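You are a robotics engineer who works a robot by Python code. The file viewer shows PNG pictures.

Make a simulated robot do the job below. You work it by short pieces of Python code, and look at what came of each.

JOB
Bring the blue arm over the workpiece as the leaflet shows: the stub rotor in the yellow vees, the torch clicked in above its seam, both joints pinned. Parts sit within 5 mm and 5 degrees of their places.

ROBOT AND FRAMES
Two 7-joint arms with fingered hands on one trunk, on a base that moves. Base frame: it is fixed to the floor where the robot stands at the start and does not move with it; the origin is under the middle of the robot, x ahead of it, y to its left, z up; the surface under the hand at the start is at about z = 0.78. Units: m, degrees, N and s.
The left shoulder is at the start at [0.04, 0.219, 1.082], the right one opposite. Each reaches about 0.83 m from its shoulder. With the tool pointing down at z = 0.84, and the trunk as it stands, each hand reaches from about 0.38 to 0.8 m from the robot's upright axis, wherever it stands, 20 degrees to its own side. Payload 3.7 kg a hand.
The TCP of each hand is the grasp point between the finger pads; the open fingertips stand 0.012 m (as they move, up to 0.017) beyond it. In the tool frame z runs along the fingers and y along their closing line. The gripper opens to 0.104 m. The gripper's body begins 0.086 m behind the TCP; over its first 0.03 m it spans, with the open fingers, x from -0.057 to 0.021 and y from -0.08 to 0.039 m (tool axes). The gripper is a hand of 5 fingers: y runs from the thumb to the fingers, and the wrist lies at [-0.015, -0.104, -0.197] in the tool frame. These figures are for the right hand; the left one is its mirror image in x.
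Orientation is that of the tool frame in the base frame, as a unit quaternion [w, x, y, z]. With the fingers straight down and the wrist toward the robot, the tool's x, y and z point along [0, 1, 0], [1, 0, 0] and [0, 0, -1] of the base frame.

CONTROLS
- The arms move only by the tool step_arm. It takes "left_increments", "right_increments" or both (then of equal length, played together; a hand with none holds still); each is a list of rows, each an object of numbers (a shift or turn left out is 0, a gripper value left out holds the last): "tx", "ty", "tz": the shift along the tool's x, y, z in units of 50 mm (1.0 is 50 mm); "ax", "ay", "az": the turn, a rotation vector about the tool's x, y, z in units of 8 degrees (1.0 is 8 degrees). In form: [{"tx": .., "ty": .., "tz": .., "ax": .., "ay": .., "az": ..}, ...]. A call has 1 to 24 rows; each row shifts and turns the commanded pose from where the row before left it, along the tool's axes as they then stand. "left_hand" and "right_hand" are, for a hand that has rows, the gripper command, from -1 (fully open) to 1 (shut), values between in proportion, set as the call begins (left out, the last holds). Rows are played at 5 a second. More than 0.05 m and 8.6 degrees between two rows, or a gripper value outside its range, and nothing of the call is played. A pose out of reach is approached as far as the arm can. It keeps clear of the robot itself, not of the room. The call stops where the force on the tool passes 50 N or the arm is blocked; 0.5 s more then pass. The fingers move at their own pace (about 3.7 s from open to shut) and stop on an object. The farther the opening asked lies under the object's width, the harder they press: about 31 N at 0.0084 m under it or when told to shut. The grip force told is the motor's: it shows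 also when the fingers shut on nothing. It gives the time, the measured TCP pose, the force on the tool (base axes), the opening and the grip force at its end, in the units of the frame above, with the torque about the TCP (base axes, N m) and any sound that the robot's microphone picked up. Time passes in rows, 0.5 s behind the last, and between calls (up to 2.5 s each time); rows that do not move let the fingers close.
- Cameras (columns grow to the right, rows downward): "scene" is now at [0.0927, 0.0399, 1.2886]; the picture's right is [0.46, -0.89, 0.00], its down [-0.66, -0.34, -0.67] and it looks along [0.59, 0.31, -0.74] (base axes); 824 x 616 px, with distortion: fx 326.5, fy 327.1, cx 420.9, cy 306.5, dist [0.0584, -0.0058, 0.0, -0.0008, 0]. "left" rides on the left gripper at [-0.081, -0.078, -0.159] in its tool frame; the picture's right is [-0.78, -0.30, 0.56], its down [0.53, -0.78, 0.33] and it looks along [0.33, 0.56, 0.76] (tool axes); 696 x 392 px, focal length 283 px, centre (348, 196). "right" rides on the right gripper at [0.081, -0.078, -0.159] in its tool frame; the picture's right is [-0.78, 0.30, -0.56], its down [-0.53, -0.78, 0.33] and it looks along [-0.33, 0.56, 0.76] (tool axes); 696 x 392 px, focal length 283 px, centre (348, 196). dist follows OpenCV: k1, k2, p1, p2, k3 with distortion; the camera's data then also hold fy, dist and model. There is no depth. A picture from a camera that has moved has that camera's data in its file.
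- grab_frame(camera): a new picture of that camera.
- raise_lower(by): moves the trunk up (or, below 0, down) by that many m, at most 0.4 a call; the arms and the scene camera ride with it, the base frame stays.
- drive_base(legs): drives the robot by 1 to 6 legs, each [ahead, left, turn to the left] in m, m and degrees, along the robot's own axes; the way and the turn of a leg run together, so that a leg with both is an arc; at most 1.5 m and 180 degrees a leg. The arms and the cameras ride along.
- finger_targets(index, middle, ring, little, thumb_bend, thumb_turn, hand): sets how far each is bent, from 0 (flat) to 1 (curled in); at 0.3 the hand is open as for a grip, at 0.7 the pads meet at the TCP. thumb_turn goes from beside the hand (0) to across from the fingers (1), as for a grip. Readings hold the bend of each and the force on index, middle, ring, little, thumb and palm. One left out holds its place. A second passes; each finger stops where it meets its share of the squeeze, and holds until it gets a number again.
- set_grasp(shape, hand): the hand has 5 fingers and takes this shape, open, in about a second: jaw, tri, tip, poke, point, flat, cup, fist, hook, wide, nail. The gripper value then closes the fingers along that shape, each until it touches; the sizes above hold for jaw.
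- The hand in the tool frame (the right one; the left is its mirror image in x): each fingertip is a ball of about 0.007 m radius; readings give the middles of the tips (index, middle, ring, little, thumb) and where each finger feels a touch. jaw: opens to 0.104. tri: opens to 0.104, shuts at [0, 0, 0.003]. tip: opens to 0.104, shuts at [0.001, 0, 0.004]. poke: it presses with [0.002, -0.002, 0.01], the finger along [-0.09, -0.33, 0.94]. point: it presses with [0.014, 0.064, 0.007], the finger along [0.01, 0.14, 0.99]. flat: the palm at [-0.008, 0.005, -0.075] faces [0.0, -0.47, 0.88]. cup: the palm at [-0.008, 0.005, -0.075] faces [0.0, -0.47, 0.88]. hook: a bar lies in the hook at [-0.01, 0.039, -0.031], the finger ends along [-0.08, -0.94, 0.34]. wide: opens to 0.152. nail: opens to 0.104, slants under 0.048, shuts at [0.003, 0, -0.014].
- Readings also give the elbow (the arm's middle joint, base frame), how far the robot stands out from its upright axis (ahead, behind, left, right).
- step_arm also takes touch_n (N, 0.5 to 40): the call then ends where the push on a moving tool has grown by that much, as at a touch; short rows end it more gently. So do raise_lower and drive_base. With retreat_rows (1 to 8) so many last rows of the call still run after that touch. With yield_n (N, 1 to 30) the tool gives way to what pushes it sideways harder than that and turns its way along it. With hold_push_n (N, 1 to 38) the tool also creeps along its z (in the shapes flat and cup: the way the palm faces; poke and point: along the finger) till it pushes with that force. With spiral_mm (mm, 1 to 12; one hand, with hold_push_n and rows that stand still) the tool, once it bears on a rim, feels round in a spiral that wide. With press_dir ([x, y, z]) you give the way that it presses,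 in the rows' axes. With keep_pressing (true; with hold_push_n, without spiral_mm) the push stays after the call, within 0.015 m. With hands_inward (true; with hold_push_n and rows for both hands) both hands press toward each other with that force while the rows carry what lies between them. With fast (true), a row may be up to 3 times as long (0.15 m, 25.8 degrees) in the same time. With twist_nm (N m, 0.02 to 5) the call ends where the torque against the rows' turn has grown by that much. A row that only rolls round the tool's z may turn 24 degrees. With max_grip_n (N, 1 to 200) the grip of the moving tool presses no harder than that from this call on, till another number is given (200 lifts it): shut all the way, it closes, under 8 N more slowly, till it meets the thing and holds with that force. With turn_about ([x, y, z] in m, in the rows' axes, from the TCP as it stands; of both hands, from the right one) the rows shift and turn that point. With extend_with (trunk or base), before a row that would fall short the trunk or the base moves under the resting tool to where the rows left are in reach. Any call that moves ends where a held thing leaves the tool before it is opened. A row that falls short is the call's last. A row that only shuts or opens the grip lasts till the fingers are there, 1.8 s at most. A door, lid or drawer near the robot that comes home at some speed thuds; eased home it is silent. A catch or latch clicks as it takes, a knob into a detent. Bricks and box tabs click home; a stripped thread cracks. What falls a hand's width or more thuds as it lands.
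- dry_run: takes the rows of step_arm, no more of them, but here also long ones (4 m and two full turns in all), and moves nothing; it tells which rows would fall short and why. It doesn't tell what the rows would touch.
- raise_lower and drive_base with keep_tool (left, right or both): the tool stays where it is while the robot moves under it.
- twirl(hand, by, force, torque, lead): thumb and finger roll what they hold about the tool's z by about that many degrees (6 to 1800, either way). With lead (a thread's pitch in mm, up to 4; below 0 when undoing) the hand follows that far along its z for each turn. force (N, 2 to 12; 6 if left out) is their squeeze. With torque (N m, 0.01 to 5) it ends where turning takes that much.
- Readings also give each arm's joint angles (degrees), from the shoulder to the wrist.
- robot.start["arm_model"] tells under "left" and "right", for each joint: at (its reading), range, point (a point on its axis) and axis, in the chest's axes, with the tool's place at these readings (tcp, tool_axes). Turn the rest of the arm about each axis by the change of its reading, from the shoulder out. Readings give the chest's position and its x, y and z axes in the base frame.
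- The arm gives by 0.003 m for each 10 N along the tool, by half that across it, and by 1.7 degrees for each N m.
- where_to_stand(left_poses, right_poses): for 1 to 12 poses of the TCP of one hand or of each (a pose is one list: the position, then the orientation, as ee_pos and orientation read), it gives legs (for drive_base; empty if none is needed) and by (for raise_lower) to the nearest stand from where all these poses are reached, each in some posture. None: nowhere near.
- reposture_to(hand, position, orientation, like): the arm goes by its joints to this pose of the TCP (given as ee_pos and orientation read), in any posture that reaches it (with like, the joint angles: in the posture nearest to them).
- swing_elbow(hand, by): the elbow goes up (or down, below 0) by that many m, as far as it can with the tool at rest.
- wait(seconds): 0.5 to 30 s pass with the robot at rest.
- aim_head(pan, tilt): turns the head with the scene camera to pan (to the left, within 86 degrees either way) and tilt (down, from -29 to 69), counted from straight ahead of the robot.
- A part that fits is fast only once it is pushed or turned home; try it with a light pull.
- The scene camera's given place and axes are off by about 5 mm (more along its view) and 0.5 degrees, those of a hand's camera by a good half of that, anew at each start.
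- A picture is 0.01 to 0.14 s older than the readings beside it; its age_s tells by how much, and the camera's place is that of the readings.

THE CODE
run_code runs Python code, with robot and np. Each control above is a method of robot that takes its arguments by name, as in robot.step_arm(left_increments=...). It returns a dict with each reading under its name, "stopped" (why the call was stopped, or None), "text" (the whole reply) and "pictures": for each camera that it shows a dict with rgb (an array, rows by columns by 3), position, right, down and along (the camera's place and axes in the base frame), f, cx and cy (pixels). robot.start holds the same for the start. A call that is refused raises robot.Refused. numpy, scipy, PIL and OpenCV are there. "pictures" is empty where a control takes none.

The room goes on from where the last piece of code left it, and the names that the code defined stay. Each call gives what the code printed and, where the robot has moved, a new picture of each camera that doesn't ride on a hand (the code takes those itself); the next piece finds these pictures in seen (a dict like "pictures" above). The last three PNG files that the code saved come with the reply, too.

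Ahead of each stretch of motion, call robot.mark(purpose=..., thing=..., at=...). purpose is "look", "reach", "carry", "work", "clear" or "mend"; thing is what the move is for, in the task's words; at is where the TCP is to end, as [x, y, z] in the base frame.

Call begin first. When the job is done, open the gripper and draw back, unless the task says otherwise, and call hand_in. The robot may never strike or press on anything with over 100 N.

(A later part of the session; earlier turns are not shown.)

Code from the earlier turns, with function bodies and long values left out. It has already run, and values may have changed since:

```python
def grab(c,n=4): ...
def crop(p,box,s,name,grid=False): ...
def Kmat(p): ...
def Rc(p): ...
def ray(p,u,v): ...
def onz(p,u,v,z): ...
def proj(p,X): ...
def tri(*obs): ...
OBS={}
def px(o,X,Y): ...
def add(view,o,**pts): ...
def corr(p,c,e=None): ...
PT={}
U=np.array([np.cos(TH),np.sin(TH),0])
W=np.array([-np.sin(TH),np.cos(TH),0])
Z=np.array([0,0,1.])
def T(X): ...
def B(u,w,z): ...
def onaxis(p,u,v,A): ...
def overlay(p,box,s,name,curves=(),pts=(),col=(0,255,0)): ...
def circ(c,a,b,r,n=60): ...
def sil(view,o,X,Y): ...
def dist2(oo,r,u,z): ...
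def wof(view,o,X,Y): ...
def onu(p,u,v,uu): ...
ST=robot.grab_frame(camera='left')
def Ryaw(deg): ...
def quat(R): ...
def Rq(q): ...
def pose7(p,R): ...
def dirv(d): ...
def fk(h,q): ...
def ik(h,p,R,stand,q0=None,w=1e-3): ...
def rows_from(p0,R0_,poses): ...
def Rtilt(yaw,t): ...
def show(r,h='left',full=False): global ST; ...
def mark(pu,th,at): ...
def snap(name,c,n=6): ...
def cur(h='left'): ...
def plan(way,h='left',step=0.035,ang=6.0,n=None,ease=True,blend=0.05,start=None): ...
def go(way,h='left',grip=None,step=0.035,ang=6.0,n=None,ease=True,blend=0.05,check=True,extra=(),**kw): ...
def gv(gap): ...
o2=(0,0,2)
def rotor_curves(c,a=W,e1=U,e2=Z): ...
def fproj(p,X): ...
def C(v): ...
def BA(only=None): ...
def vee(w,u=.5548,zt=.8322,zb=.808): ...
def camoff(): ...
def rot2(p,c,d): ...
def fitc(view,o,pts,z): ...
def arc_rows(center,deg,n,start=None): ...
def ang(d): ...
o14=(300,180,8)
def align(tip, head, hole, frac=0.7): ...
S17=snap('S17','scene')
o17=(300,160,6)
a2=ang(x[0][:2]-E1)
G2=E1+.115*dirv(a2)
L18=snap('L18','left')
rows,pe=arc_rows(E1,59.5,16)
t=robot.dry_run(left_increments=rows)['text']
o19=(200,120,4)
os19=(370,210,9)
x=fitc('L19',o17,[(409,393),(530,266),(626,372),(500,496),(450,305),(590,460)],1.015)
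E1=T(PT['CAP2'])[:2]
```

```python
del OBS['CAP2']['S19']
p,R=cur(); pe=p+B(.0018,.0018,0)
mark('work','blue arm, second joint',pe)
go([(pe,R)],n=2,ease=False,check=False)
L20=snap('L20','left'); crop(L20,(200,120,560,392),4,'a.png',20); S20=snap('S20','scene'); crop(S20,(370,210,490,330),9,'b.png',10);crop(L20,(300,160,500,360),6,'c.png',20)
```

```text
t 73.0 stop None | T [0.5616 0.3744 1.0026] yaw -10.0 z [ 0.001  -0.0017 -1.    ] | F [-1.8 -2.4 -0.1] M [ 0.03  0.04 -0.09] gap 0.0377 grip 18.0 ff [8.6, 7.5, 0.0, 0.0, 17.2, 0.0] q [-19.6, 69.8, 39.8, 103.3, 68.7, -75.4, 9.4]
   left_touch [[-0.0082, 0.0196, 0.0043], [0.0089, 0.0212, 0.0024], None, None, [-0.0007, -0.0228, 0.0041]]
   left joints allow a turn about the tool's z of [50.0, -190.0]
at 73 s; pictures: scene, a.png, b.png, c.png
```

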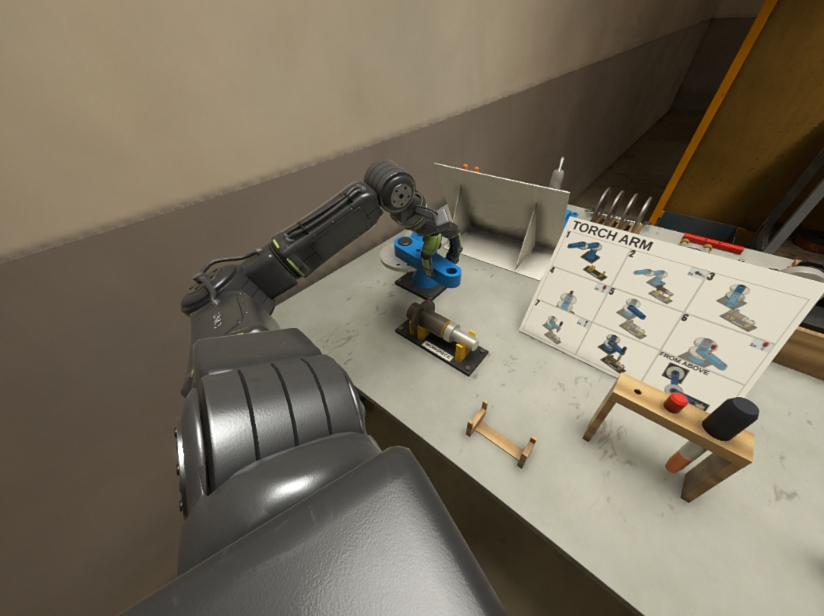

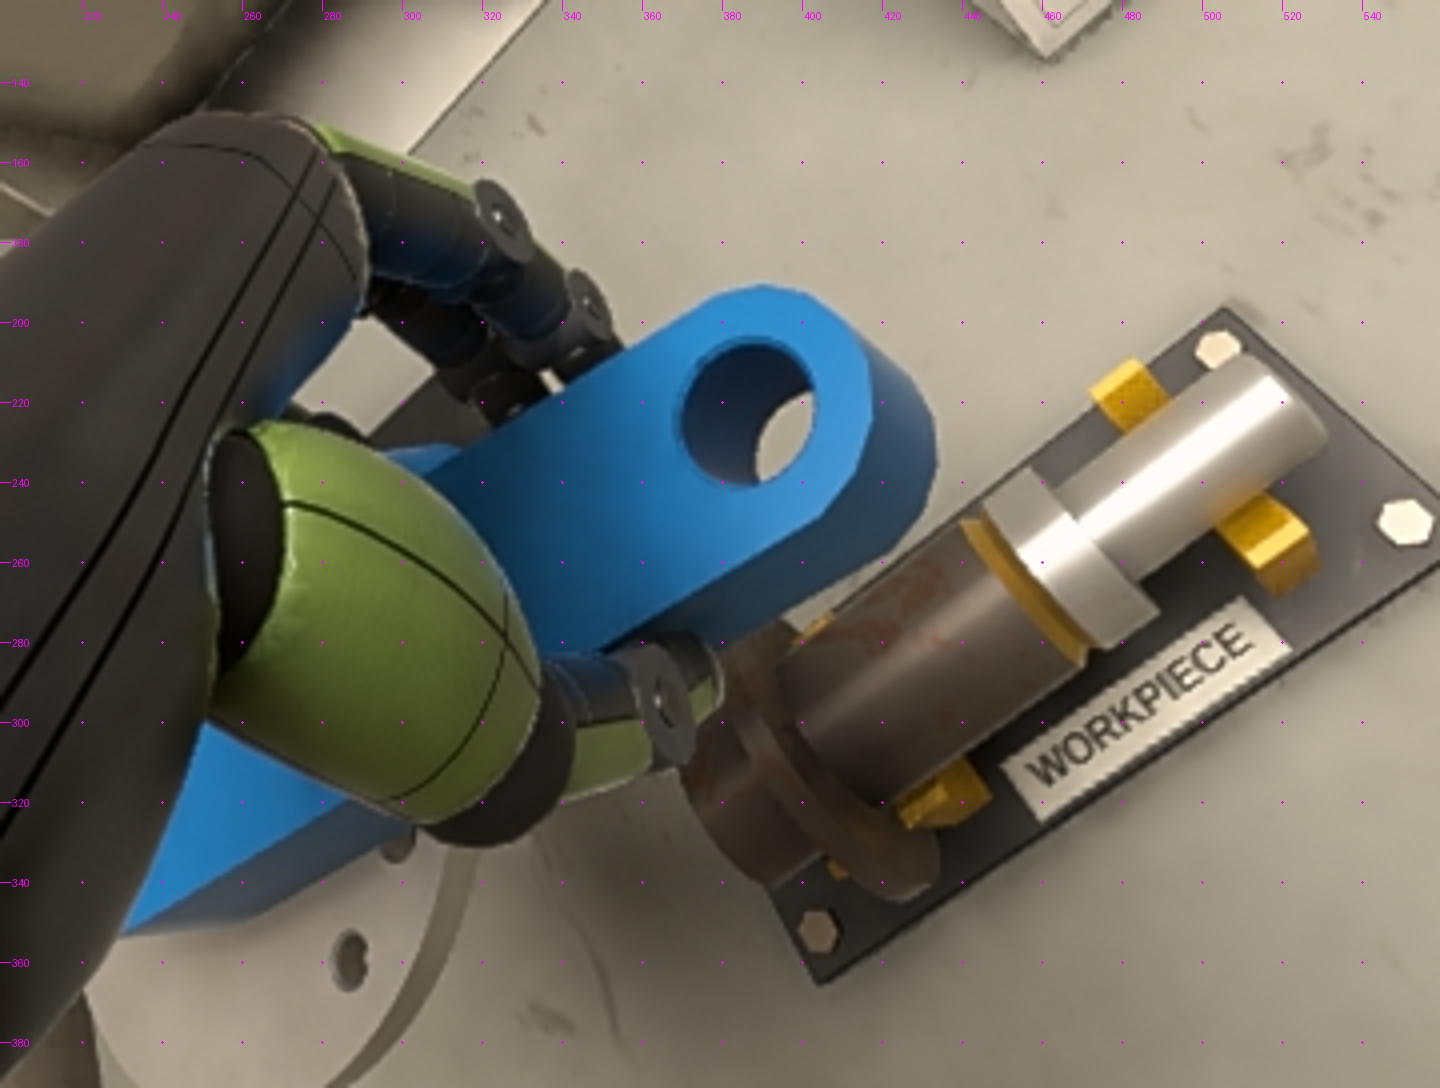

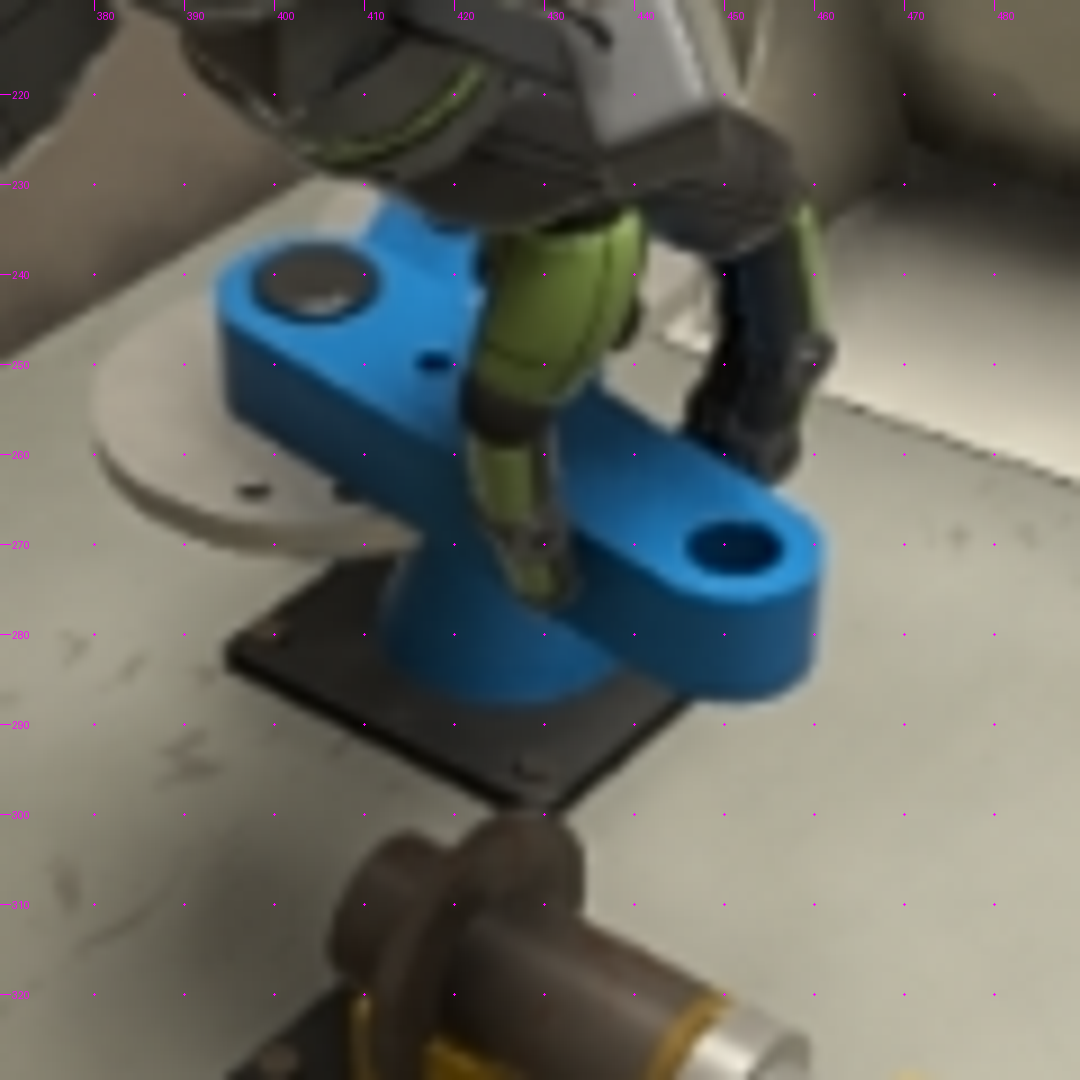

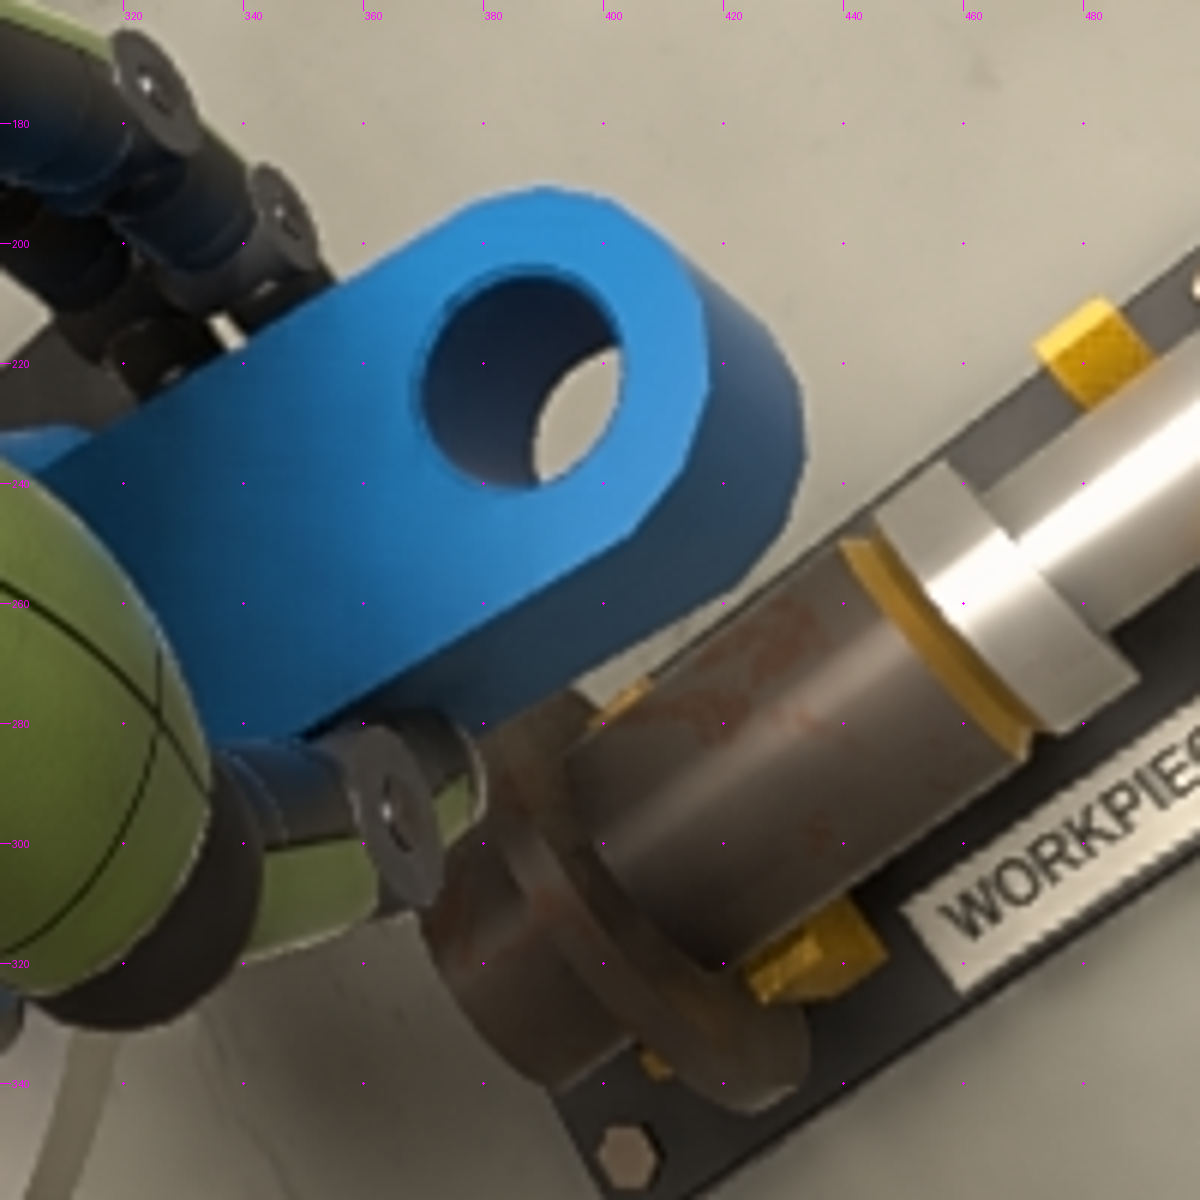

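```python
add('L20',o19,bNR=(1406,523),bNL=(820,931),labNL=(1039,824),labNR=(1294,650),labFL=(1000,765),labFR=(1243,596),lBL=(1048,61),E_h0b=(351,960))
add('L20',o17,THb=(519,376))
add('S20',os19,THb=(734,548),H2b=(433,362),CAP2=(316,278),E_h0b=(254,491))
BA(['THb','CAP2','E_h0b','E_h1'])
x=fitc('L20',o17,[(410,388),(532,261),(627,368),(502,492),(452,300),(592,455)],1.015); E1=T(PT['CAP2'])[:2]
print(x,ang(x[0][:2]-E1),np.linalg.norm(x[0][:2]-E1),'holes',ang(T(PT['E_h0b'])[:2]-E1),ang(T(PT['E_h1'])[:2]-E1))
crop(L20,(215,305,335,392),12,'a.png',10)
a2=ang(x[0][:2]-E1)
cv=[circ(B(*(E1+.047*dirv(a2+d)),.984),U,W,.005) for d in (-60,-30)]+[circ(B(*E1,.984),U,W,.06)]+[np.array([B(*(E1+s*dirv(a2)+.0235*dirv(a2-90)),z) for s in (0,.15)]) for z in (.985,1.015)]
overlay(C('L20'),(215,305,335,392),12,'b.png',cv)
```

```text
CAP2 [0.5806 0.4875 1.0184] {'L11': 0.0, 'S15': 0.1, 'S20': 0.1}
E_h1 [0.5966 0.4433 0.984 ] {'L11': 0.0, 'S15': 0.1}
E_h0b [0.5362 0.4717 0.984 ] {'L20': 0.0, 'S20': 0.0}
THb [0.5543 0.3399 1.0146] {'L20': 0.0, 'S20': 0.0}
{'scene': array([ 0.0013, -0.0006,  0.0008,  0.0021, -0.0072,  0.0021]), 'left': array([-0.0004, -0.0026, -0.0044, -0.0005,  0.0034, -0.0048]), 'right': array([ 0.0016, -0.0016, -0.0013, -0.0023,  0.0032, -0.0022])}
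(array([0.5544, 0.34  , 0.0123]), array([ 0.2,  0.1, -0.1, -0.1, -0.2,  0.1])) 259.89 0.14981294244939633 holes 199.58 289.85
at 73 s; pictures: a.png, b.png
```

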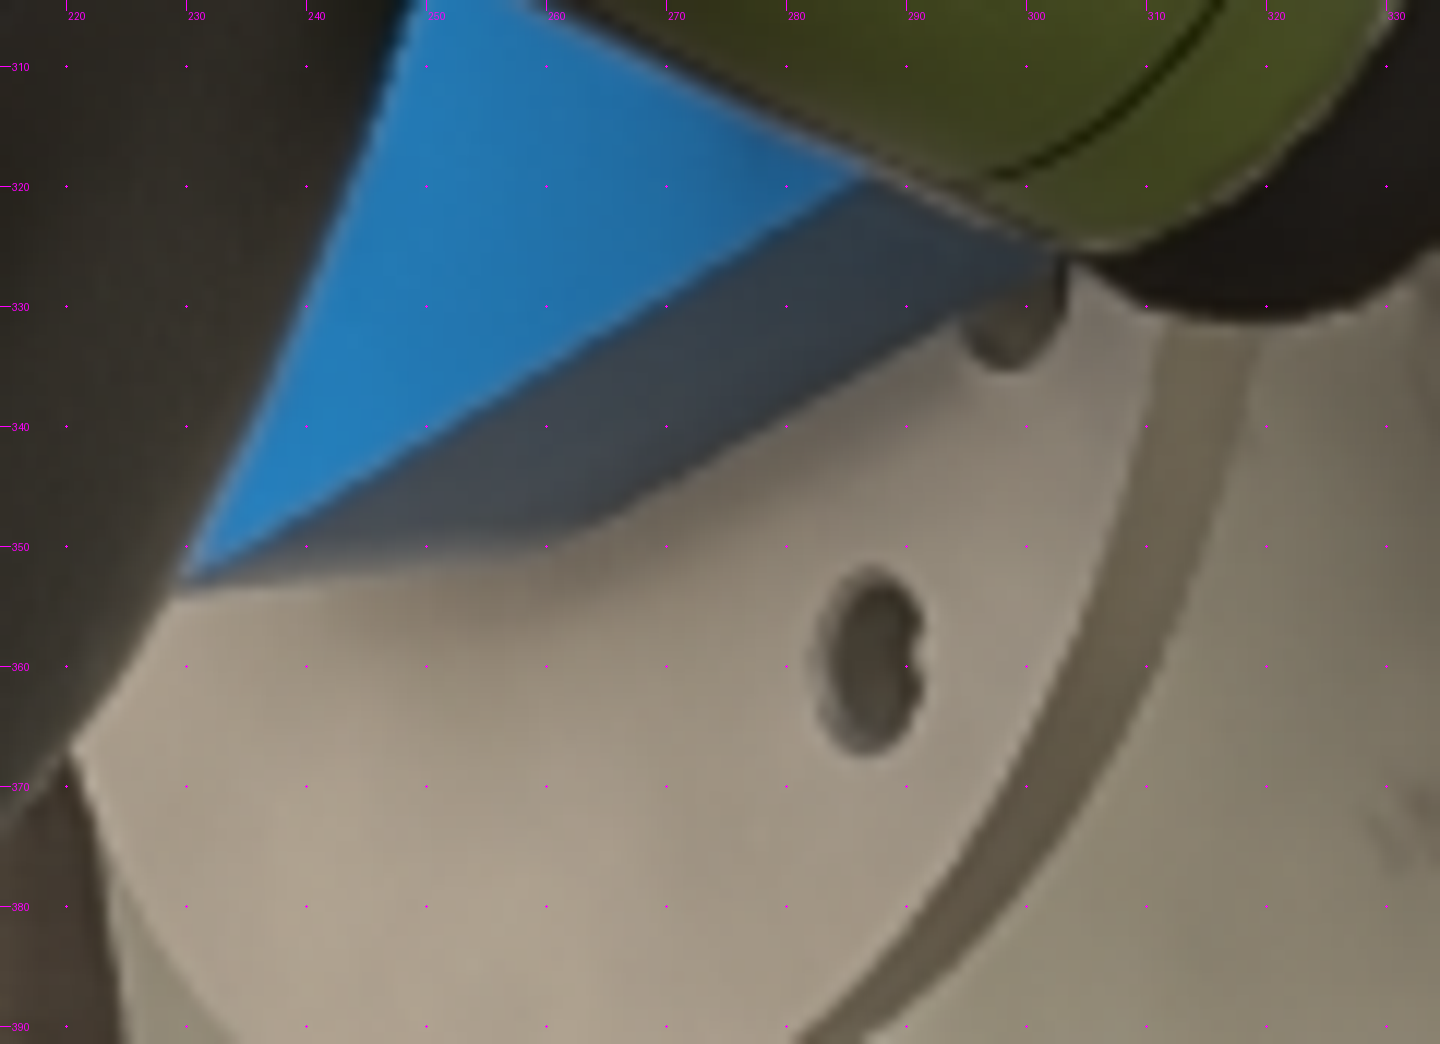

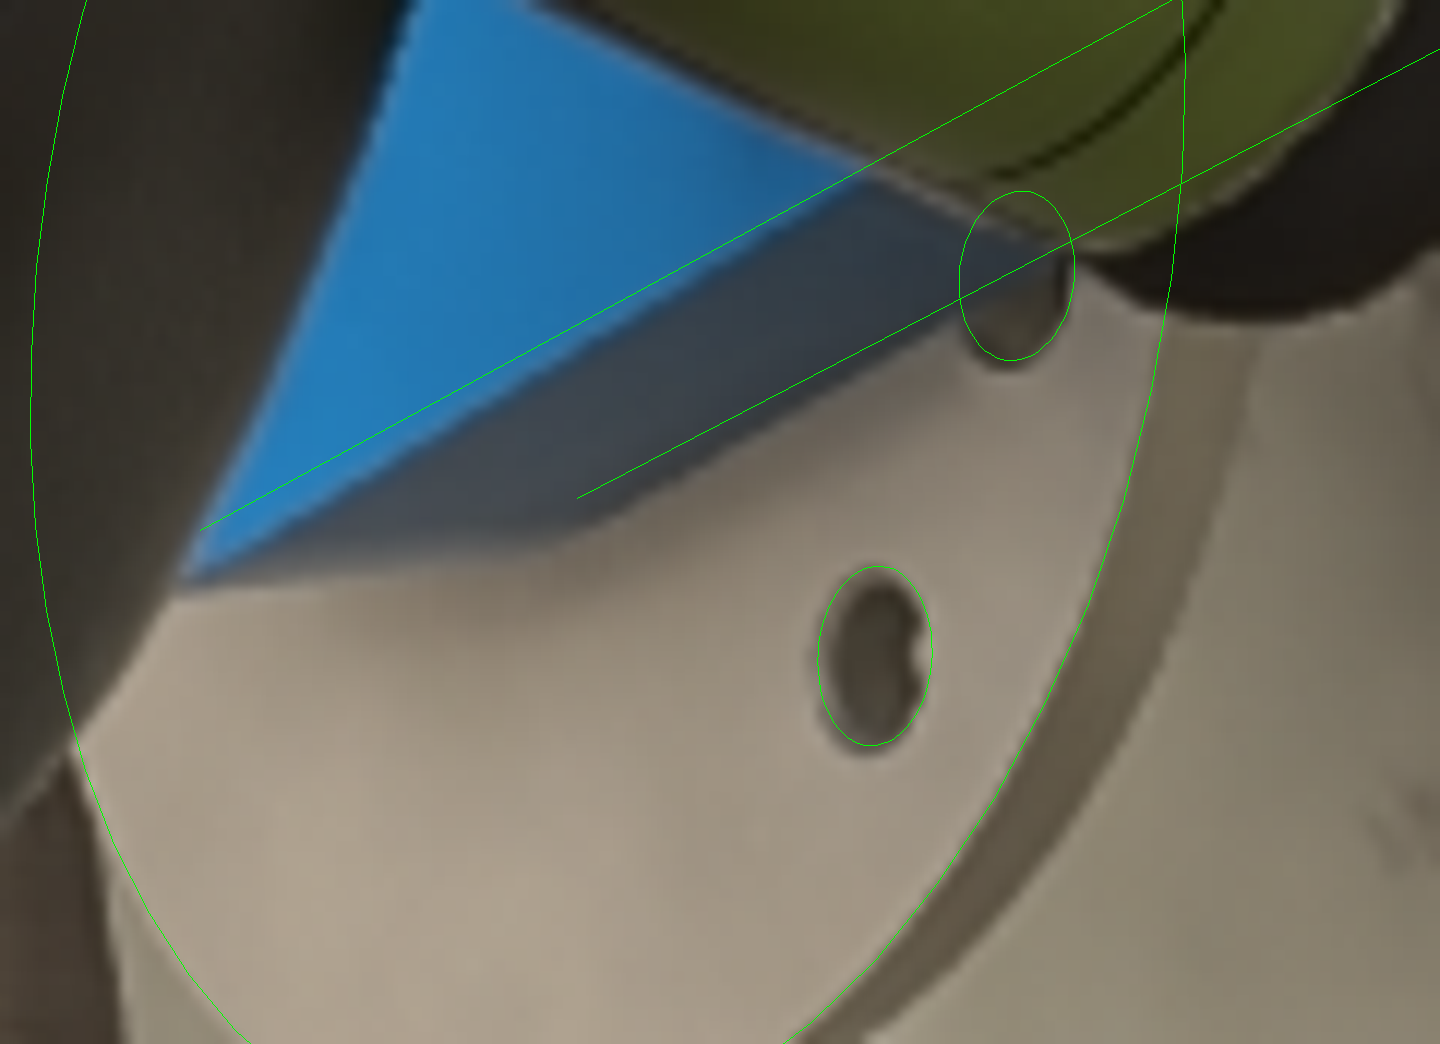

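```python
p,R=cur()
mark('clear','blue arm',p+0.05*Z)
show(robot.step_arm(left_increments=[{}],left_hand=gv(0.058)))
g=B(.5494,-.0767,.9585)
mark('reach','second red pin',g)
go([(p+0.055*Z,R),(B(.5494,-.0767,1.055),Ryaw(-15)),(B(.5494,-.0767,.99),Ryaw(-15))],step=0.038,blend=.03)
print(camoff())
L21=snap('L21','left'); print(proj(C('L21'),PT['pin2']))
overlay(C('L21'),(300,150,500,330),6,'a.png',[circ(PT['pin2'],U,W,.008),circ(PT['torch'],U,W,.013)]); S21=snap('S21','scene'); crop(S21,(370,210,490,330),9,'b.png',10)
```

```text
t 74.3 stop None | T [0.5623 0.3757 1.0034] yaw -10.0 z [ 0.  0. -1.] | F [-0.  -0.3  0.7] M [ 0.02  0.03 -0.04] gap 0.058 grip 0.2 ff [0.0, 0.0, 0.0, 0.1, 0.0, 0.0] q [-19.6, 69.9, 40.0, 103.3, 68.6, -75.5, 9.3]
   left_mean force [-0.61, -1.06, -0.55]
   right_mean force [-0.29, -0.02, -0.03]
   left joints allow a turn about the tool's z of [50.0, -190.0]
t 79.1 stop None | T [ 0.5484 -0.0787  0.9902] yaw -14.9 z [ 0.0018  0.0009 -1.    ] | F [ 0.9 -0.1  0. ] M [-0.02  0.02  0.  ] gap 0.0584 grip 0.0 ff [0.1, 0.0, 0.1, 0.0, 0.0, 0.0] q [60.1, 26.2, -51.7, 104.3, 32.4, -99.8, 56.6]
   left joints allow a turn about the tool's z of [150.0, -140.0]
[-0.0801 -0.0785 -0.158 ]
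[364.7954 256.5111]
at 79 s; pictures: scene, a.png, b.png
```

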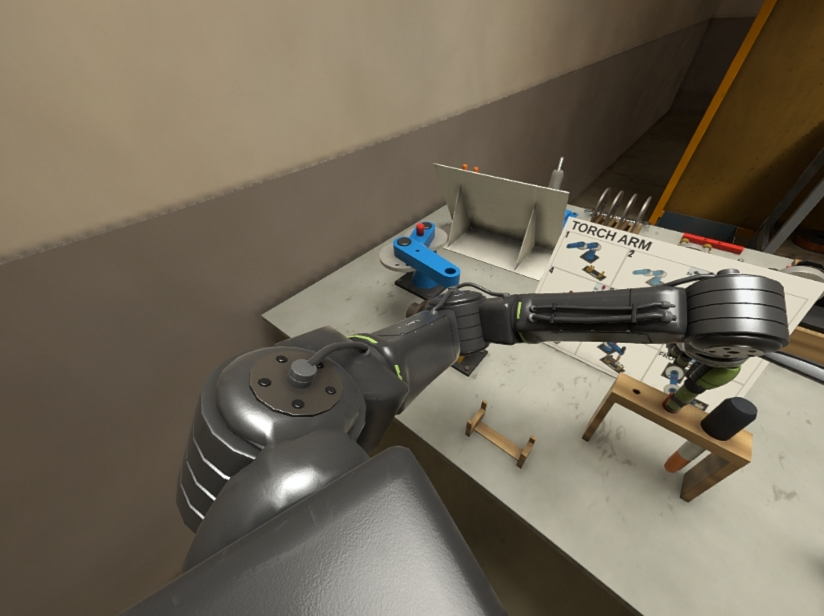

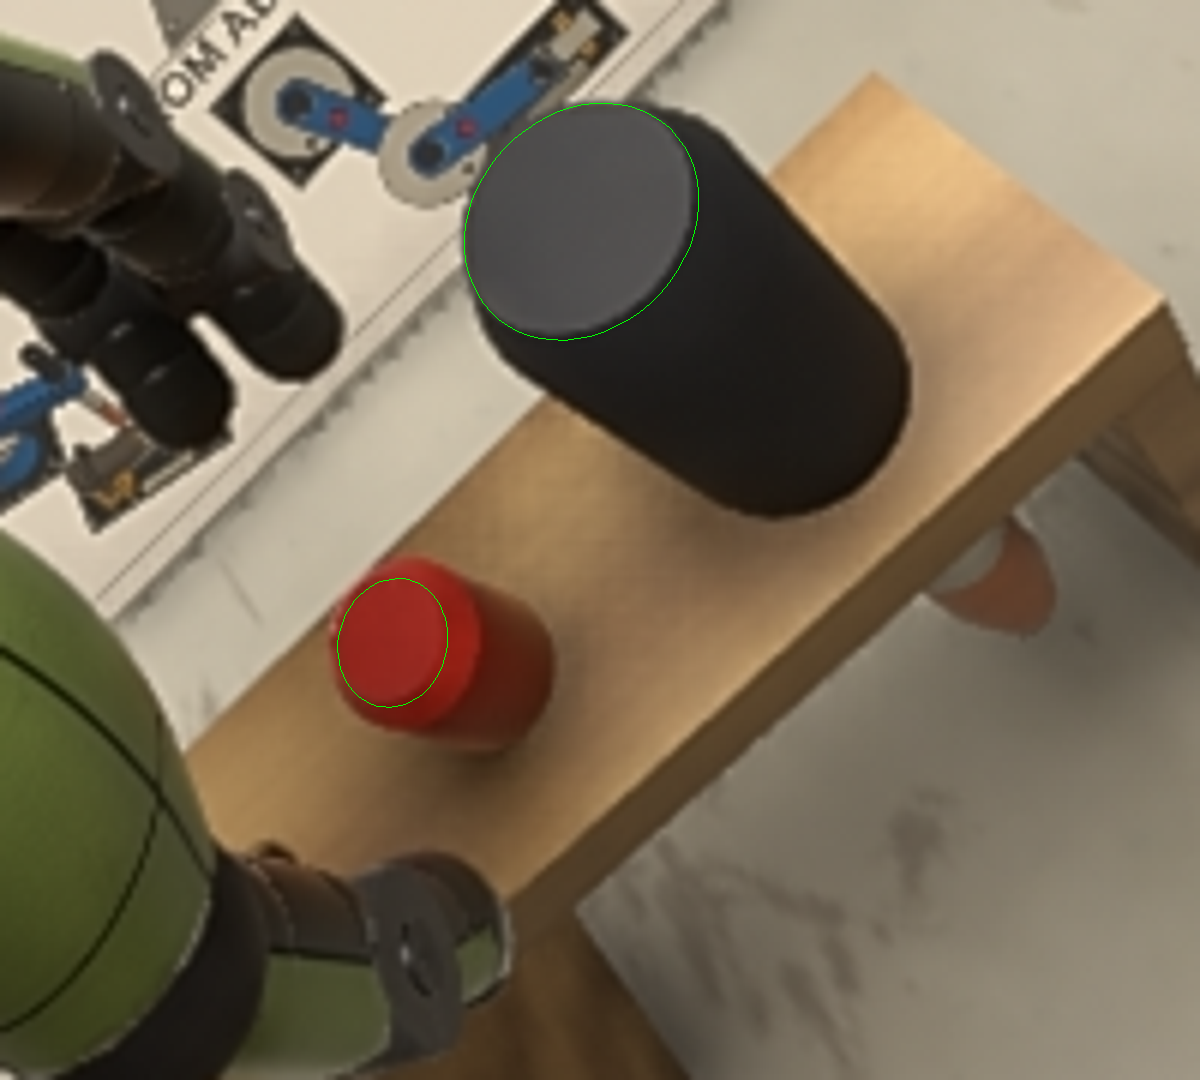

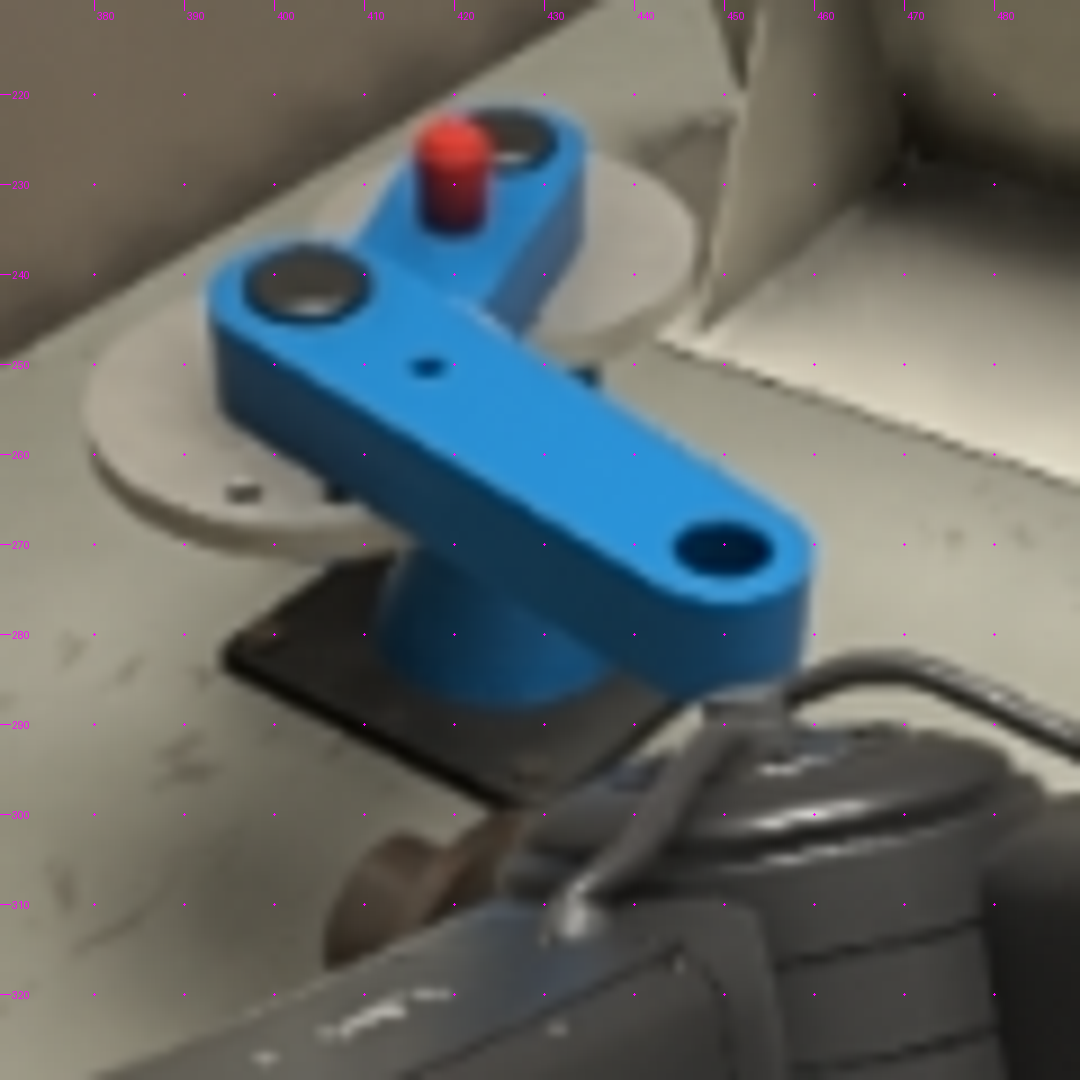

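```python
print('elbow',T(ST['left_elbow']))
go([(g,Ryaw(-15))],step=0.012,grip=gv(0.04))
r=show(robot.step_arm(left_increments=[{}],left_hand=1,max_grip_n=13),full=True)
L22=snap('L22','left'); crop(L22,(300,180,460,320),8,'a.png',20)
ff=r['left_finger forces']
if ff[0]>2 and ff[1]>2 and ff[4]>5:
    p,R=cur()
    mark('carry','second red pin',B(.5724,.4412,1.034))
    go([(p+0.07*Z,Ryaw(-15))],step=0.012)
    L23=snap('L23','left'); crop(L23,(300,180,460,320),8,'b.png',20)
```

```text
elbow [0.3989 0.223  1.0599]
t 81.3 stop None | T [ 0.5497 -0.0737  0.9571] yaw -15.5 z [ 0.0018  0.0009 -1.    ] | F [ 0.6  0.1 -0.3] M [ 0.03 -0.03 -0.01] gap 0.0401 grip 0.1 ff [0.0, 0.0, 0.0, 0.0, 0.0, 0.1] q [57.4, 28.0, -53.8, 103.7, 31.1, -95.0, 57.0]
   left joints allow a turn about the tool's z of [160.0, -140.0]
t 83.4 stop None | T [ 0.5498 -0.0735  0.9575] yaw -15.3 z [ 0.0018  0.0009 -1.    ] | F [-0.   0.8  0.8] M [-0.02 -0.02  0.  ] gap 0.013 grip 8.9 ff [5.0, 3.0, 0.0, 0.1, 7.3, 0.0] q [57.4, 28.0, -53.8, 103.7, 31.1, -95.1, 57.0]
   left_mean force [0.31, 0.09, 0.32]
   left_touch [[-0.0076, 0.0101, 0.0042], [0.0032, 0.0051, 0.0032], None, None, [-0.0013, -0.0114, 0.0036]]
   right_mean force [-0.2, -0.02, -0.05]
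   left joints allow a turn about the tool's z of [160.0, -140.0]
[[-0.0086, 0.0138, 0.0042], [0.008, 0.0078, 0.003], [0.0252, -0.007, -0.0599], [0.0353, -0.0068, -0.0662], [0.0004, -0.0153, 0.0027]] [0.64, 0.69, 0.98, 1.0, 0.63, 1.0] [0.002, -0.0008, 1.1919] [-0.0022, 0.0019, 0.1]
t 85.4 stop None | T [ 0.5493 -0.0746  1.0284] yaw -14.9 z [ 0.0026  0.0036 -1.    ] | F [ 0.5 -0.3  0.5] M [-0.02 -0.02 -0.02] gap 0.0126 grip 8.9 ff [6.5, 2.7, 0.1, 0.0, 7.1, 0.0] q [64.7, 25.9, -49.8, 104.0, 36.1, -103.8, 55.5]
   left_touch [[-0.0081, 0.0099, 0.0043], [0.0044, 0.0047, 0.0023], None, None, [-0.002, -0.0108, 0.0034]]
   left joints allow a turn about the tool's z of [150.0, -130.0]
at 85 s; pictures: scene, a.png, b.png
```

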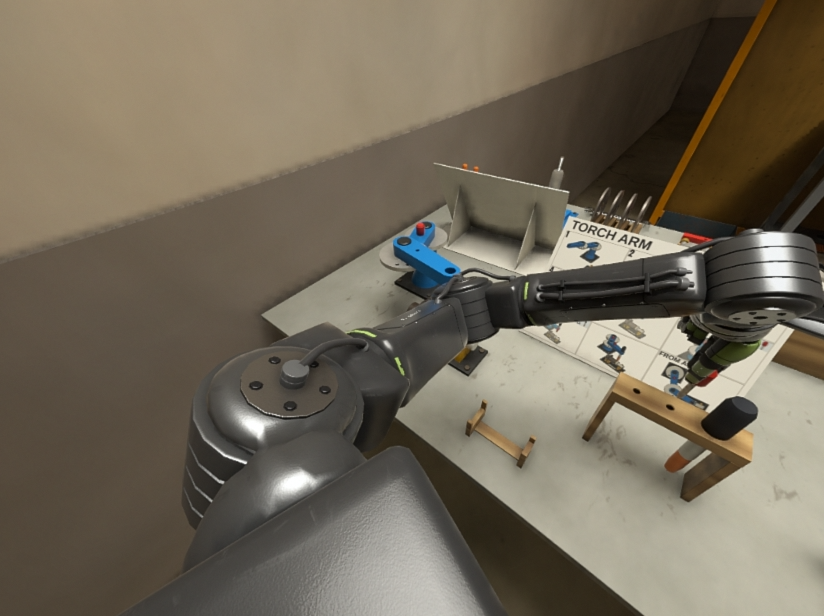

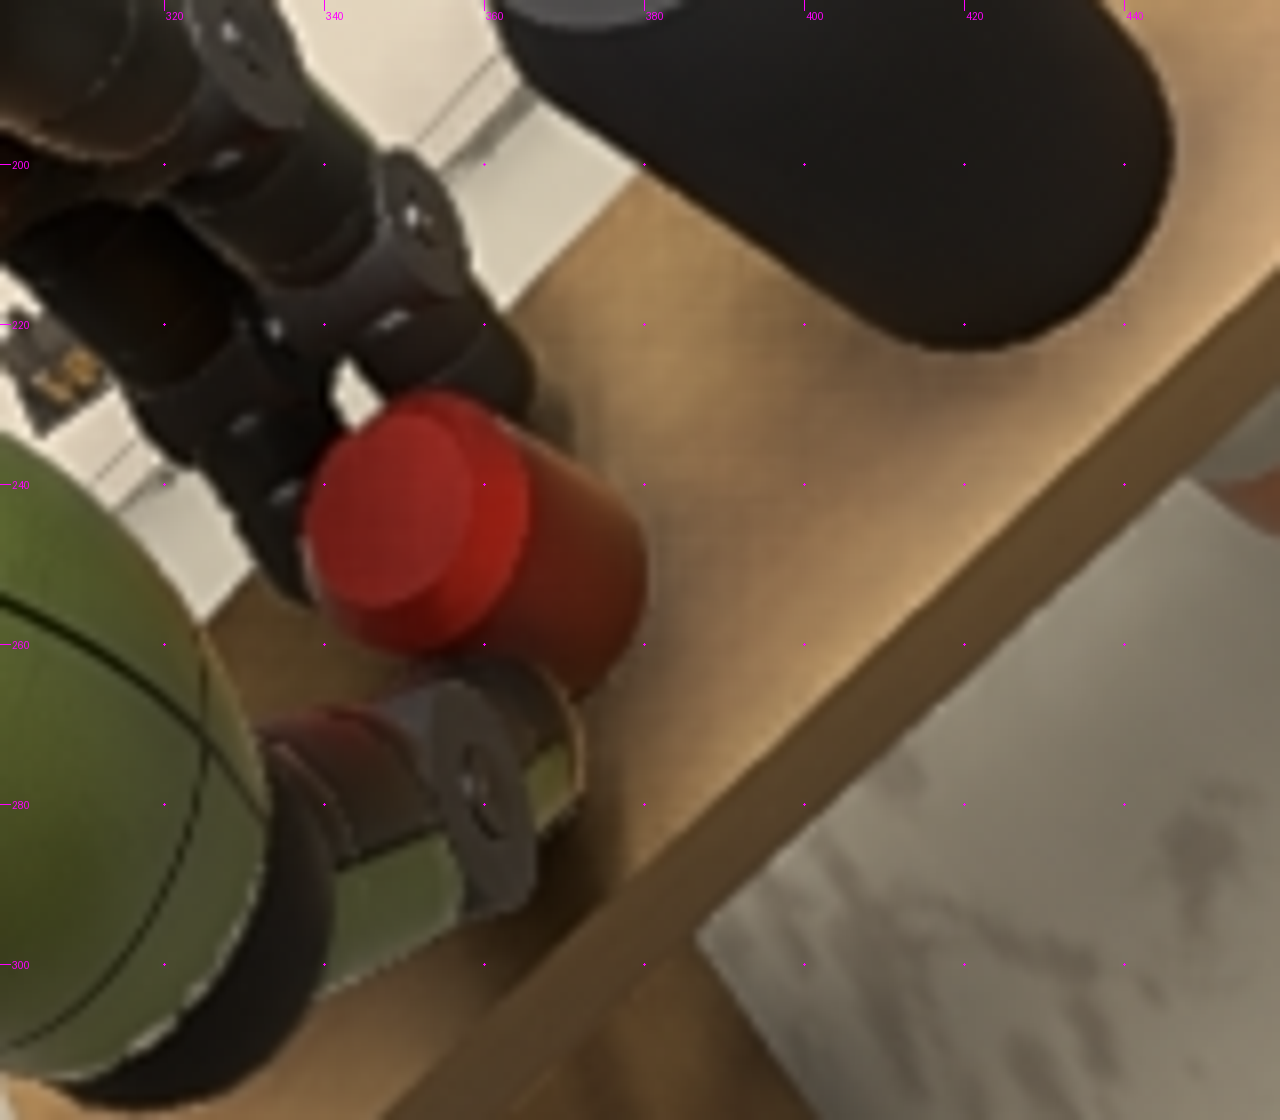

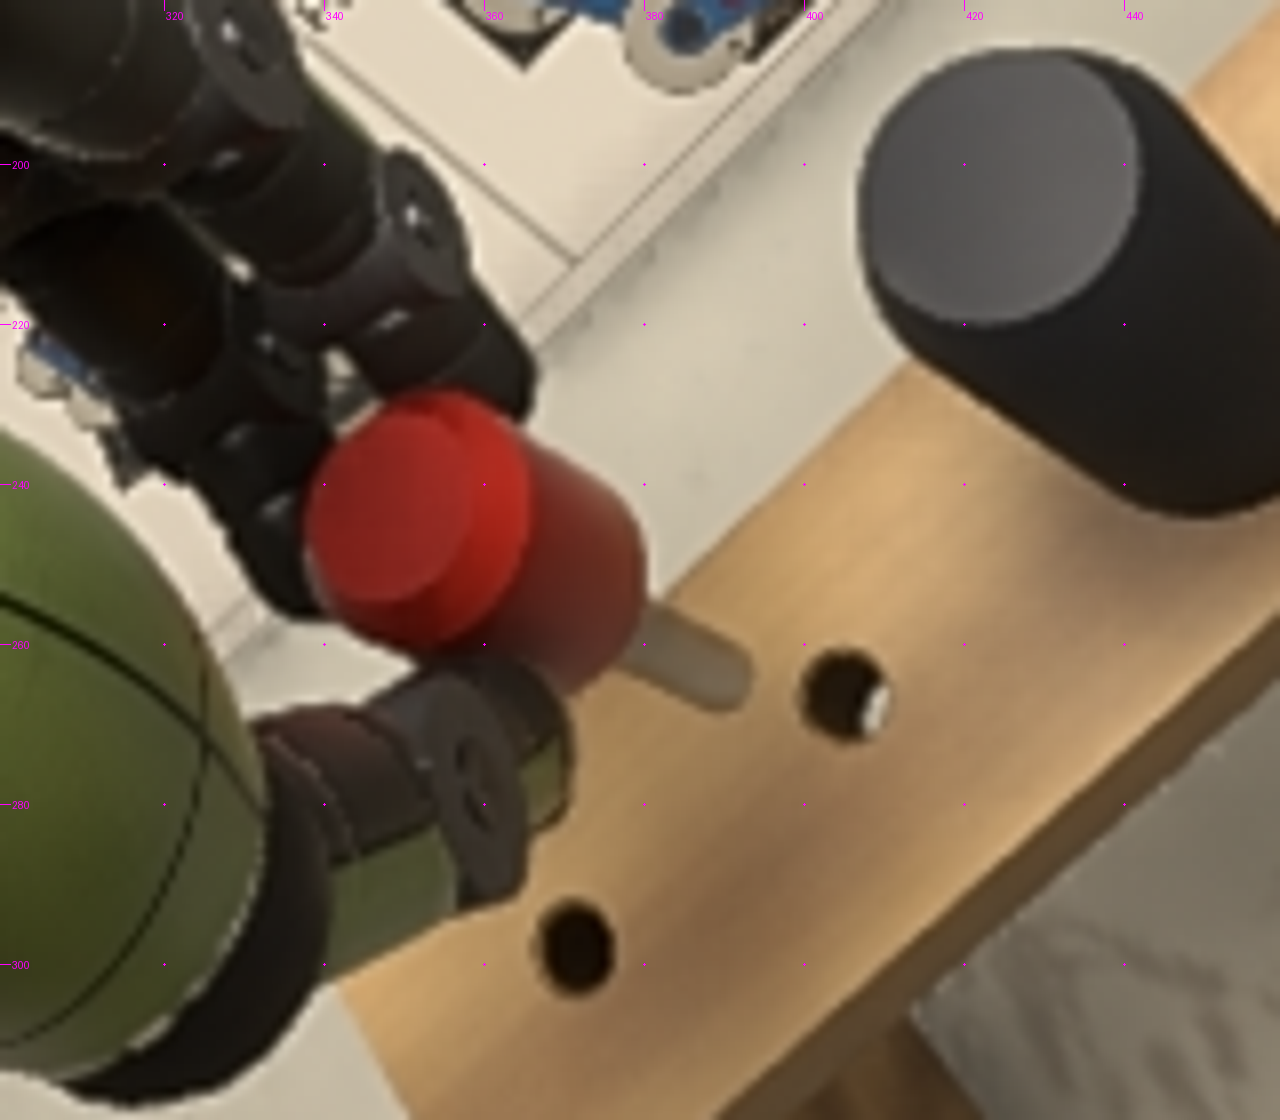

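```python
p,R=cur()
tp=onz(C('L23'),*px(o14,720,671),p[2]-.0568); off=R.T@(tp-p); print(off)
H2=E1+.047*dirv(259.8); Rh=Ryaw(0); tg=B(*H2,1.026)-Rh@off
go([(B(.552,.0,1.105),Ryaw(-12)),(tg+.025*Z,Rh),(tg,Rh)],step=0.035,blend=.04)
print('elbow',T(ST['left_elbow']),camoff())
L24=snap('L24','left'); crop(L24,(300,180,460,320),8,'a.png',20); S24=snap('S24','scene'); crop(S24,(370,190,470,290),9,'b.png',20);crop(L24,(200,120,560,392),4,'c.png',20)
```

```text
[-0.0016  0.0002  0.0568]
t 90.4 stop None | T [0.5732 0.443  1.0796] yaw -0.0 z [-0.0093 -0.0041 -0.9999] | F [ 0.2 -0.4  0.2] M [-0.01  0.01 -0.01] gap 0.0124 grip 9.1 ff [6.9, 2.7, 0.1, 0.0, 7.0, 0.0] q [54.5, 103.0, -46.9, 91.8, 89.8, -62.1, 13.8]
   left_touch [[-0.008, 0.0104, 0.0035], [0.0037, 0.0046, 0.0043], None, None, [-0.0021, -0.0113, 0.0031]]
   left joints allow a turn about the tool's z of [80.0, -70.0]
elbow [0.1807 0.4977 1.2365] [-0.0811 -0.0784 -0.16  ]
at 90 s; pictures: scene, a.png, b.png, c.png
```

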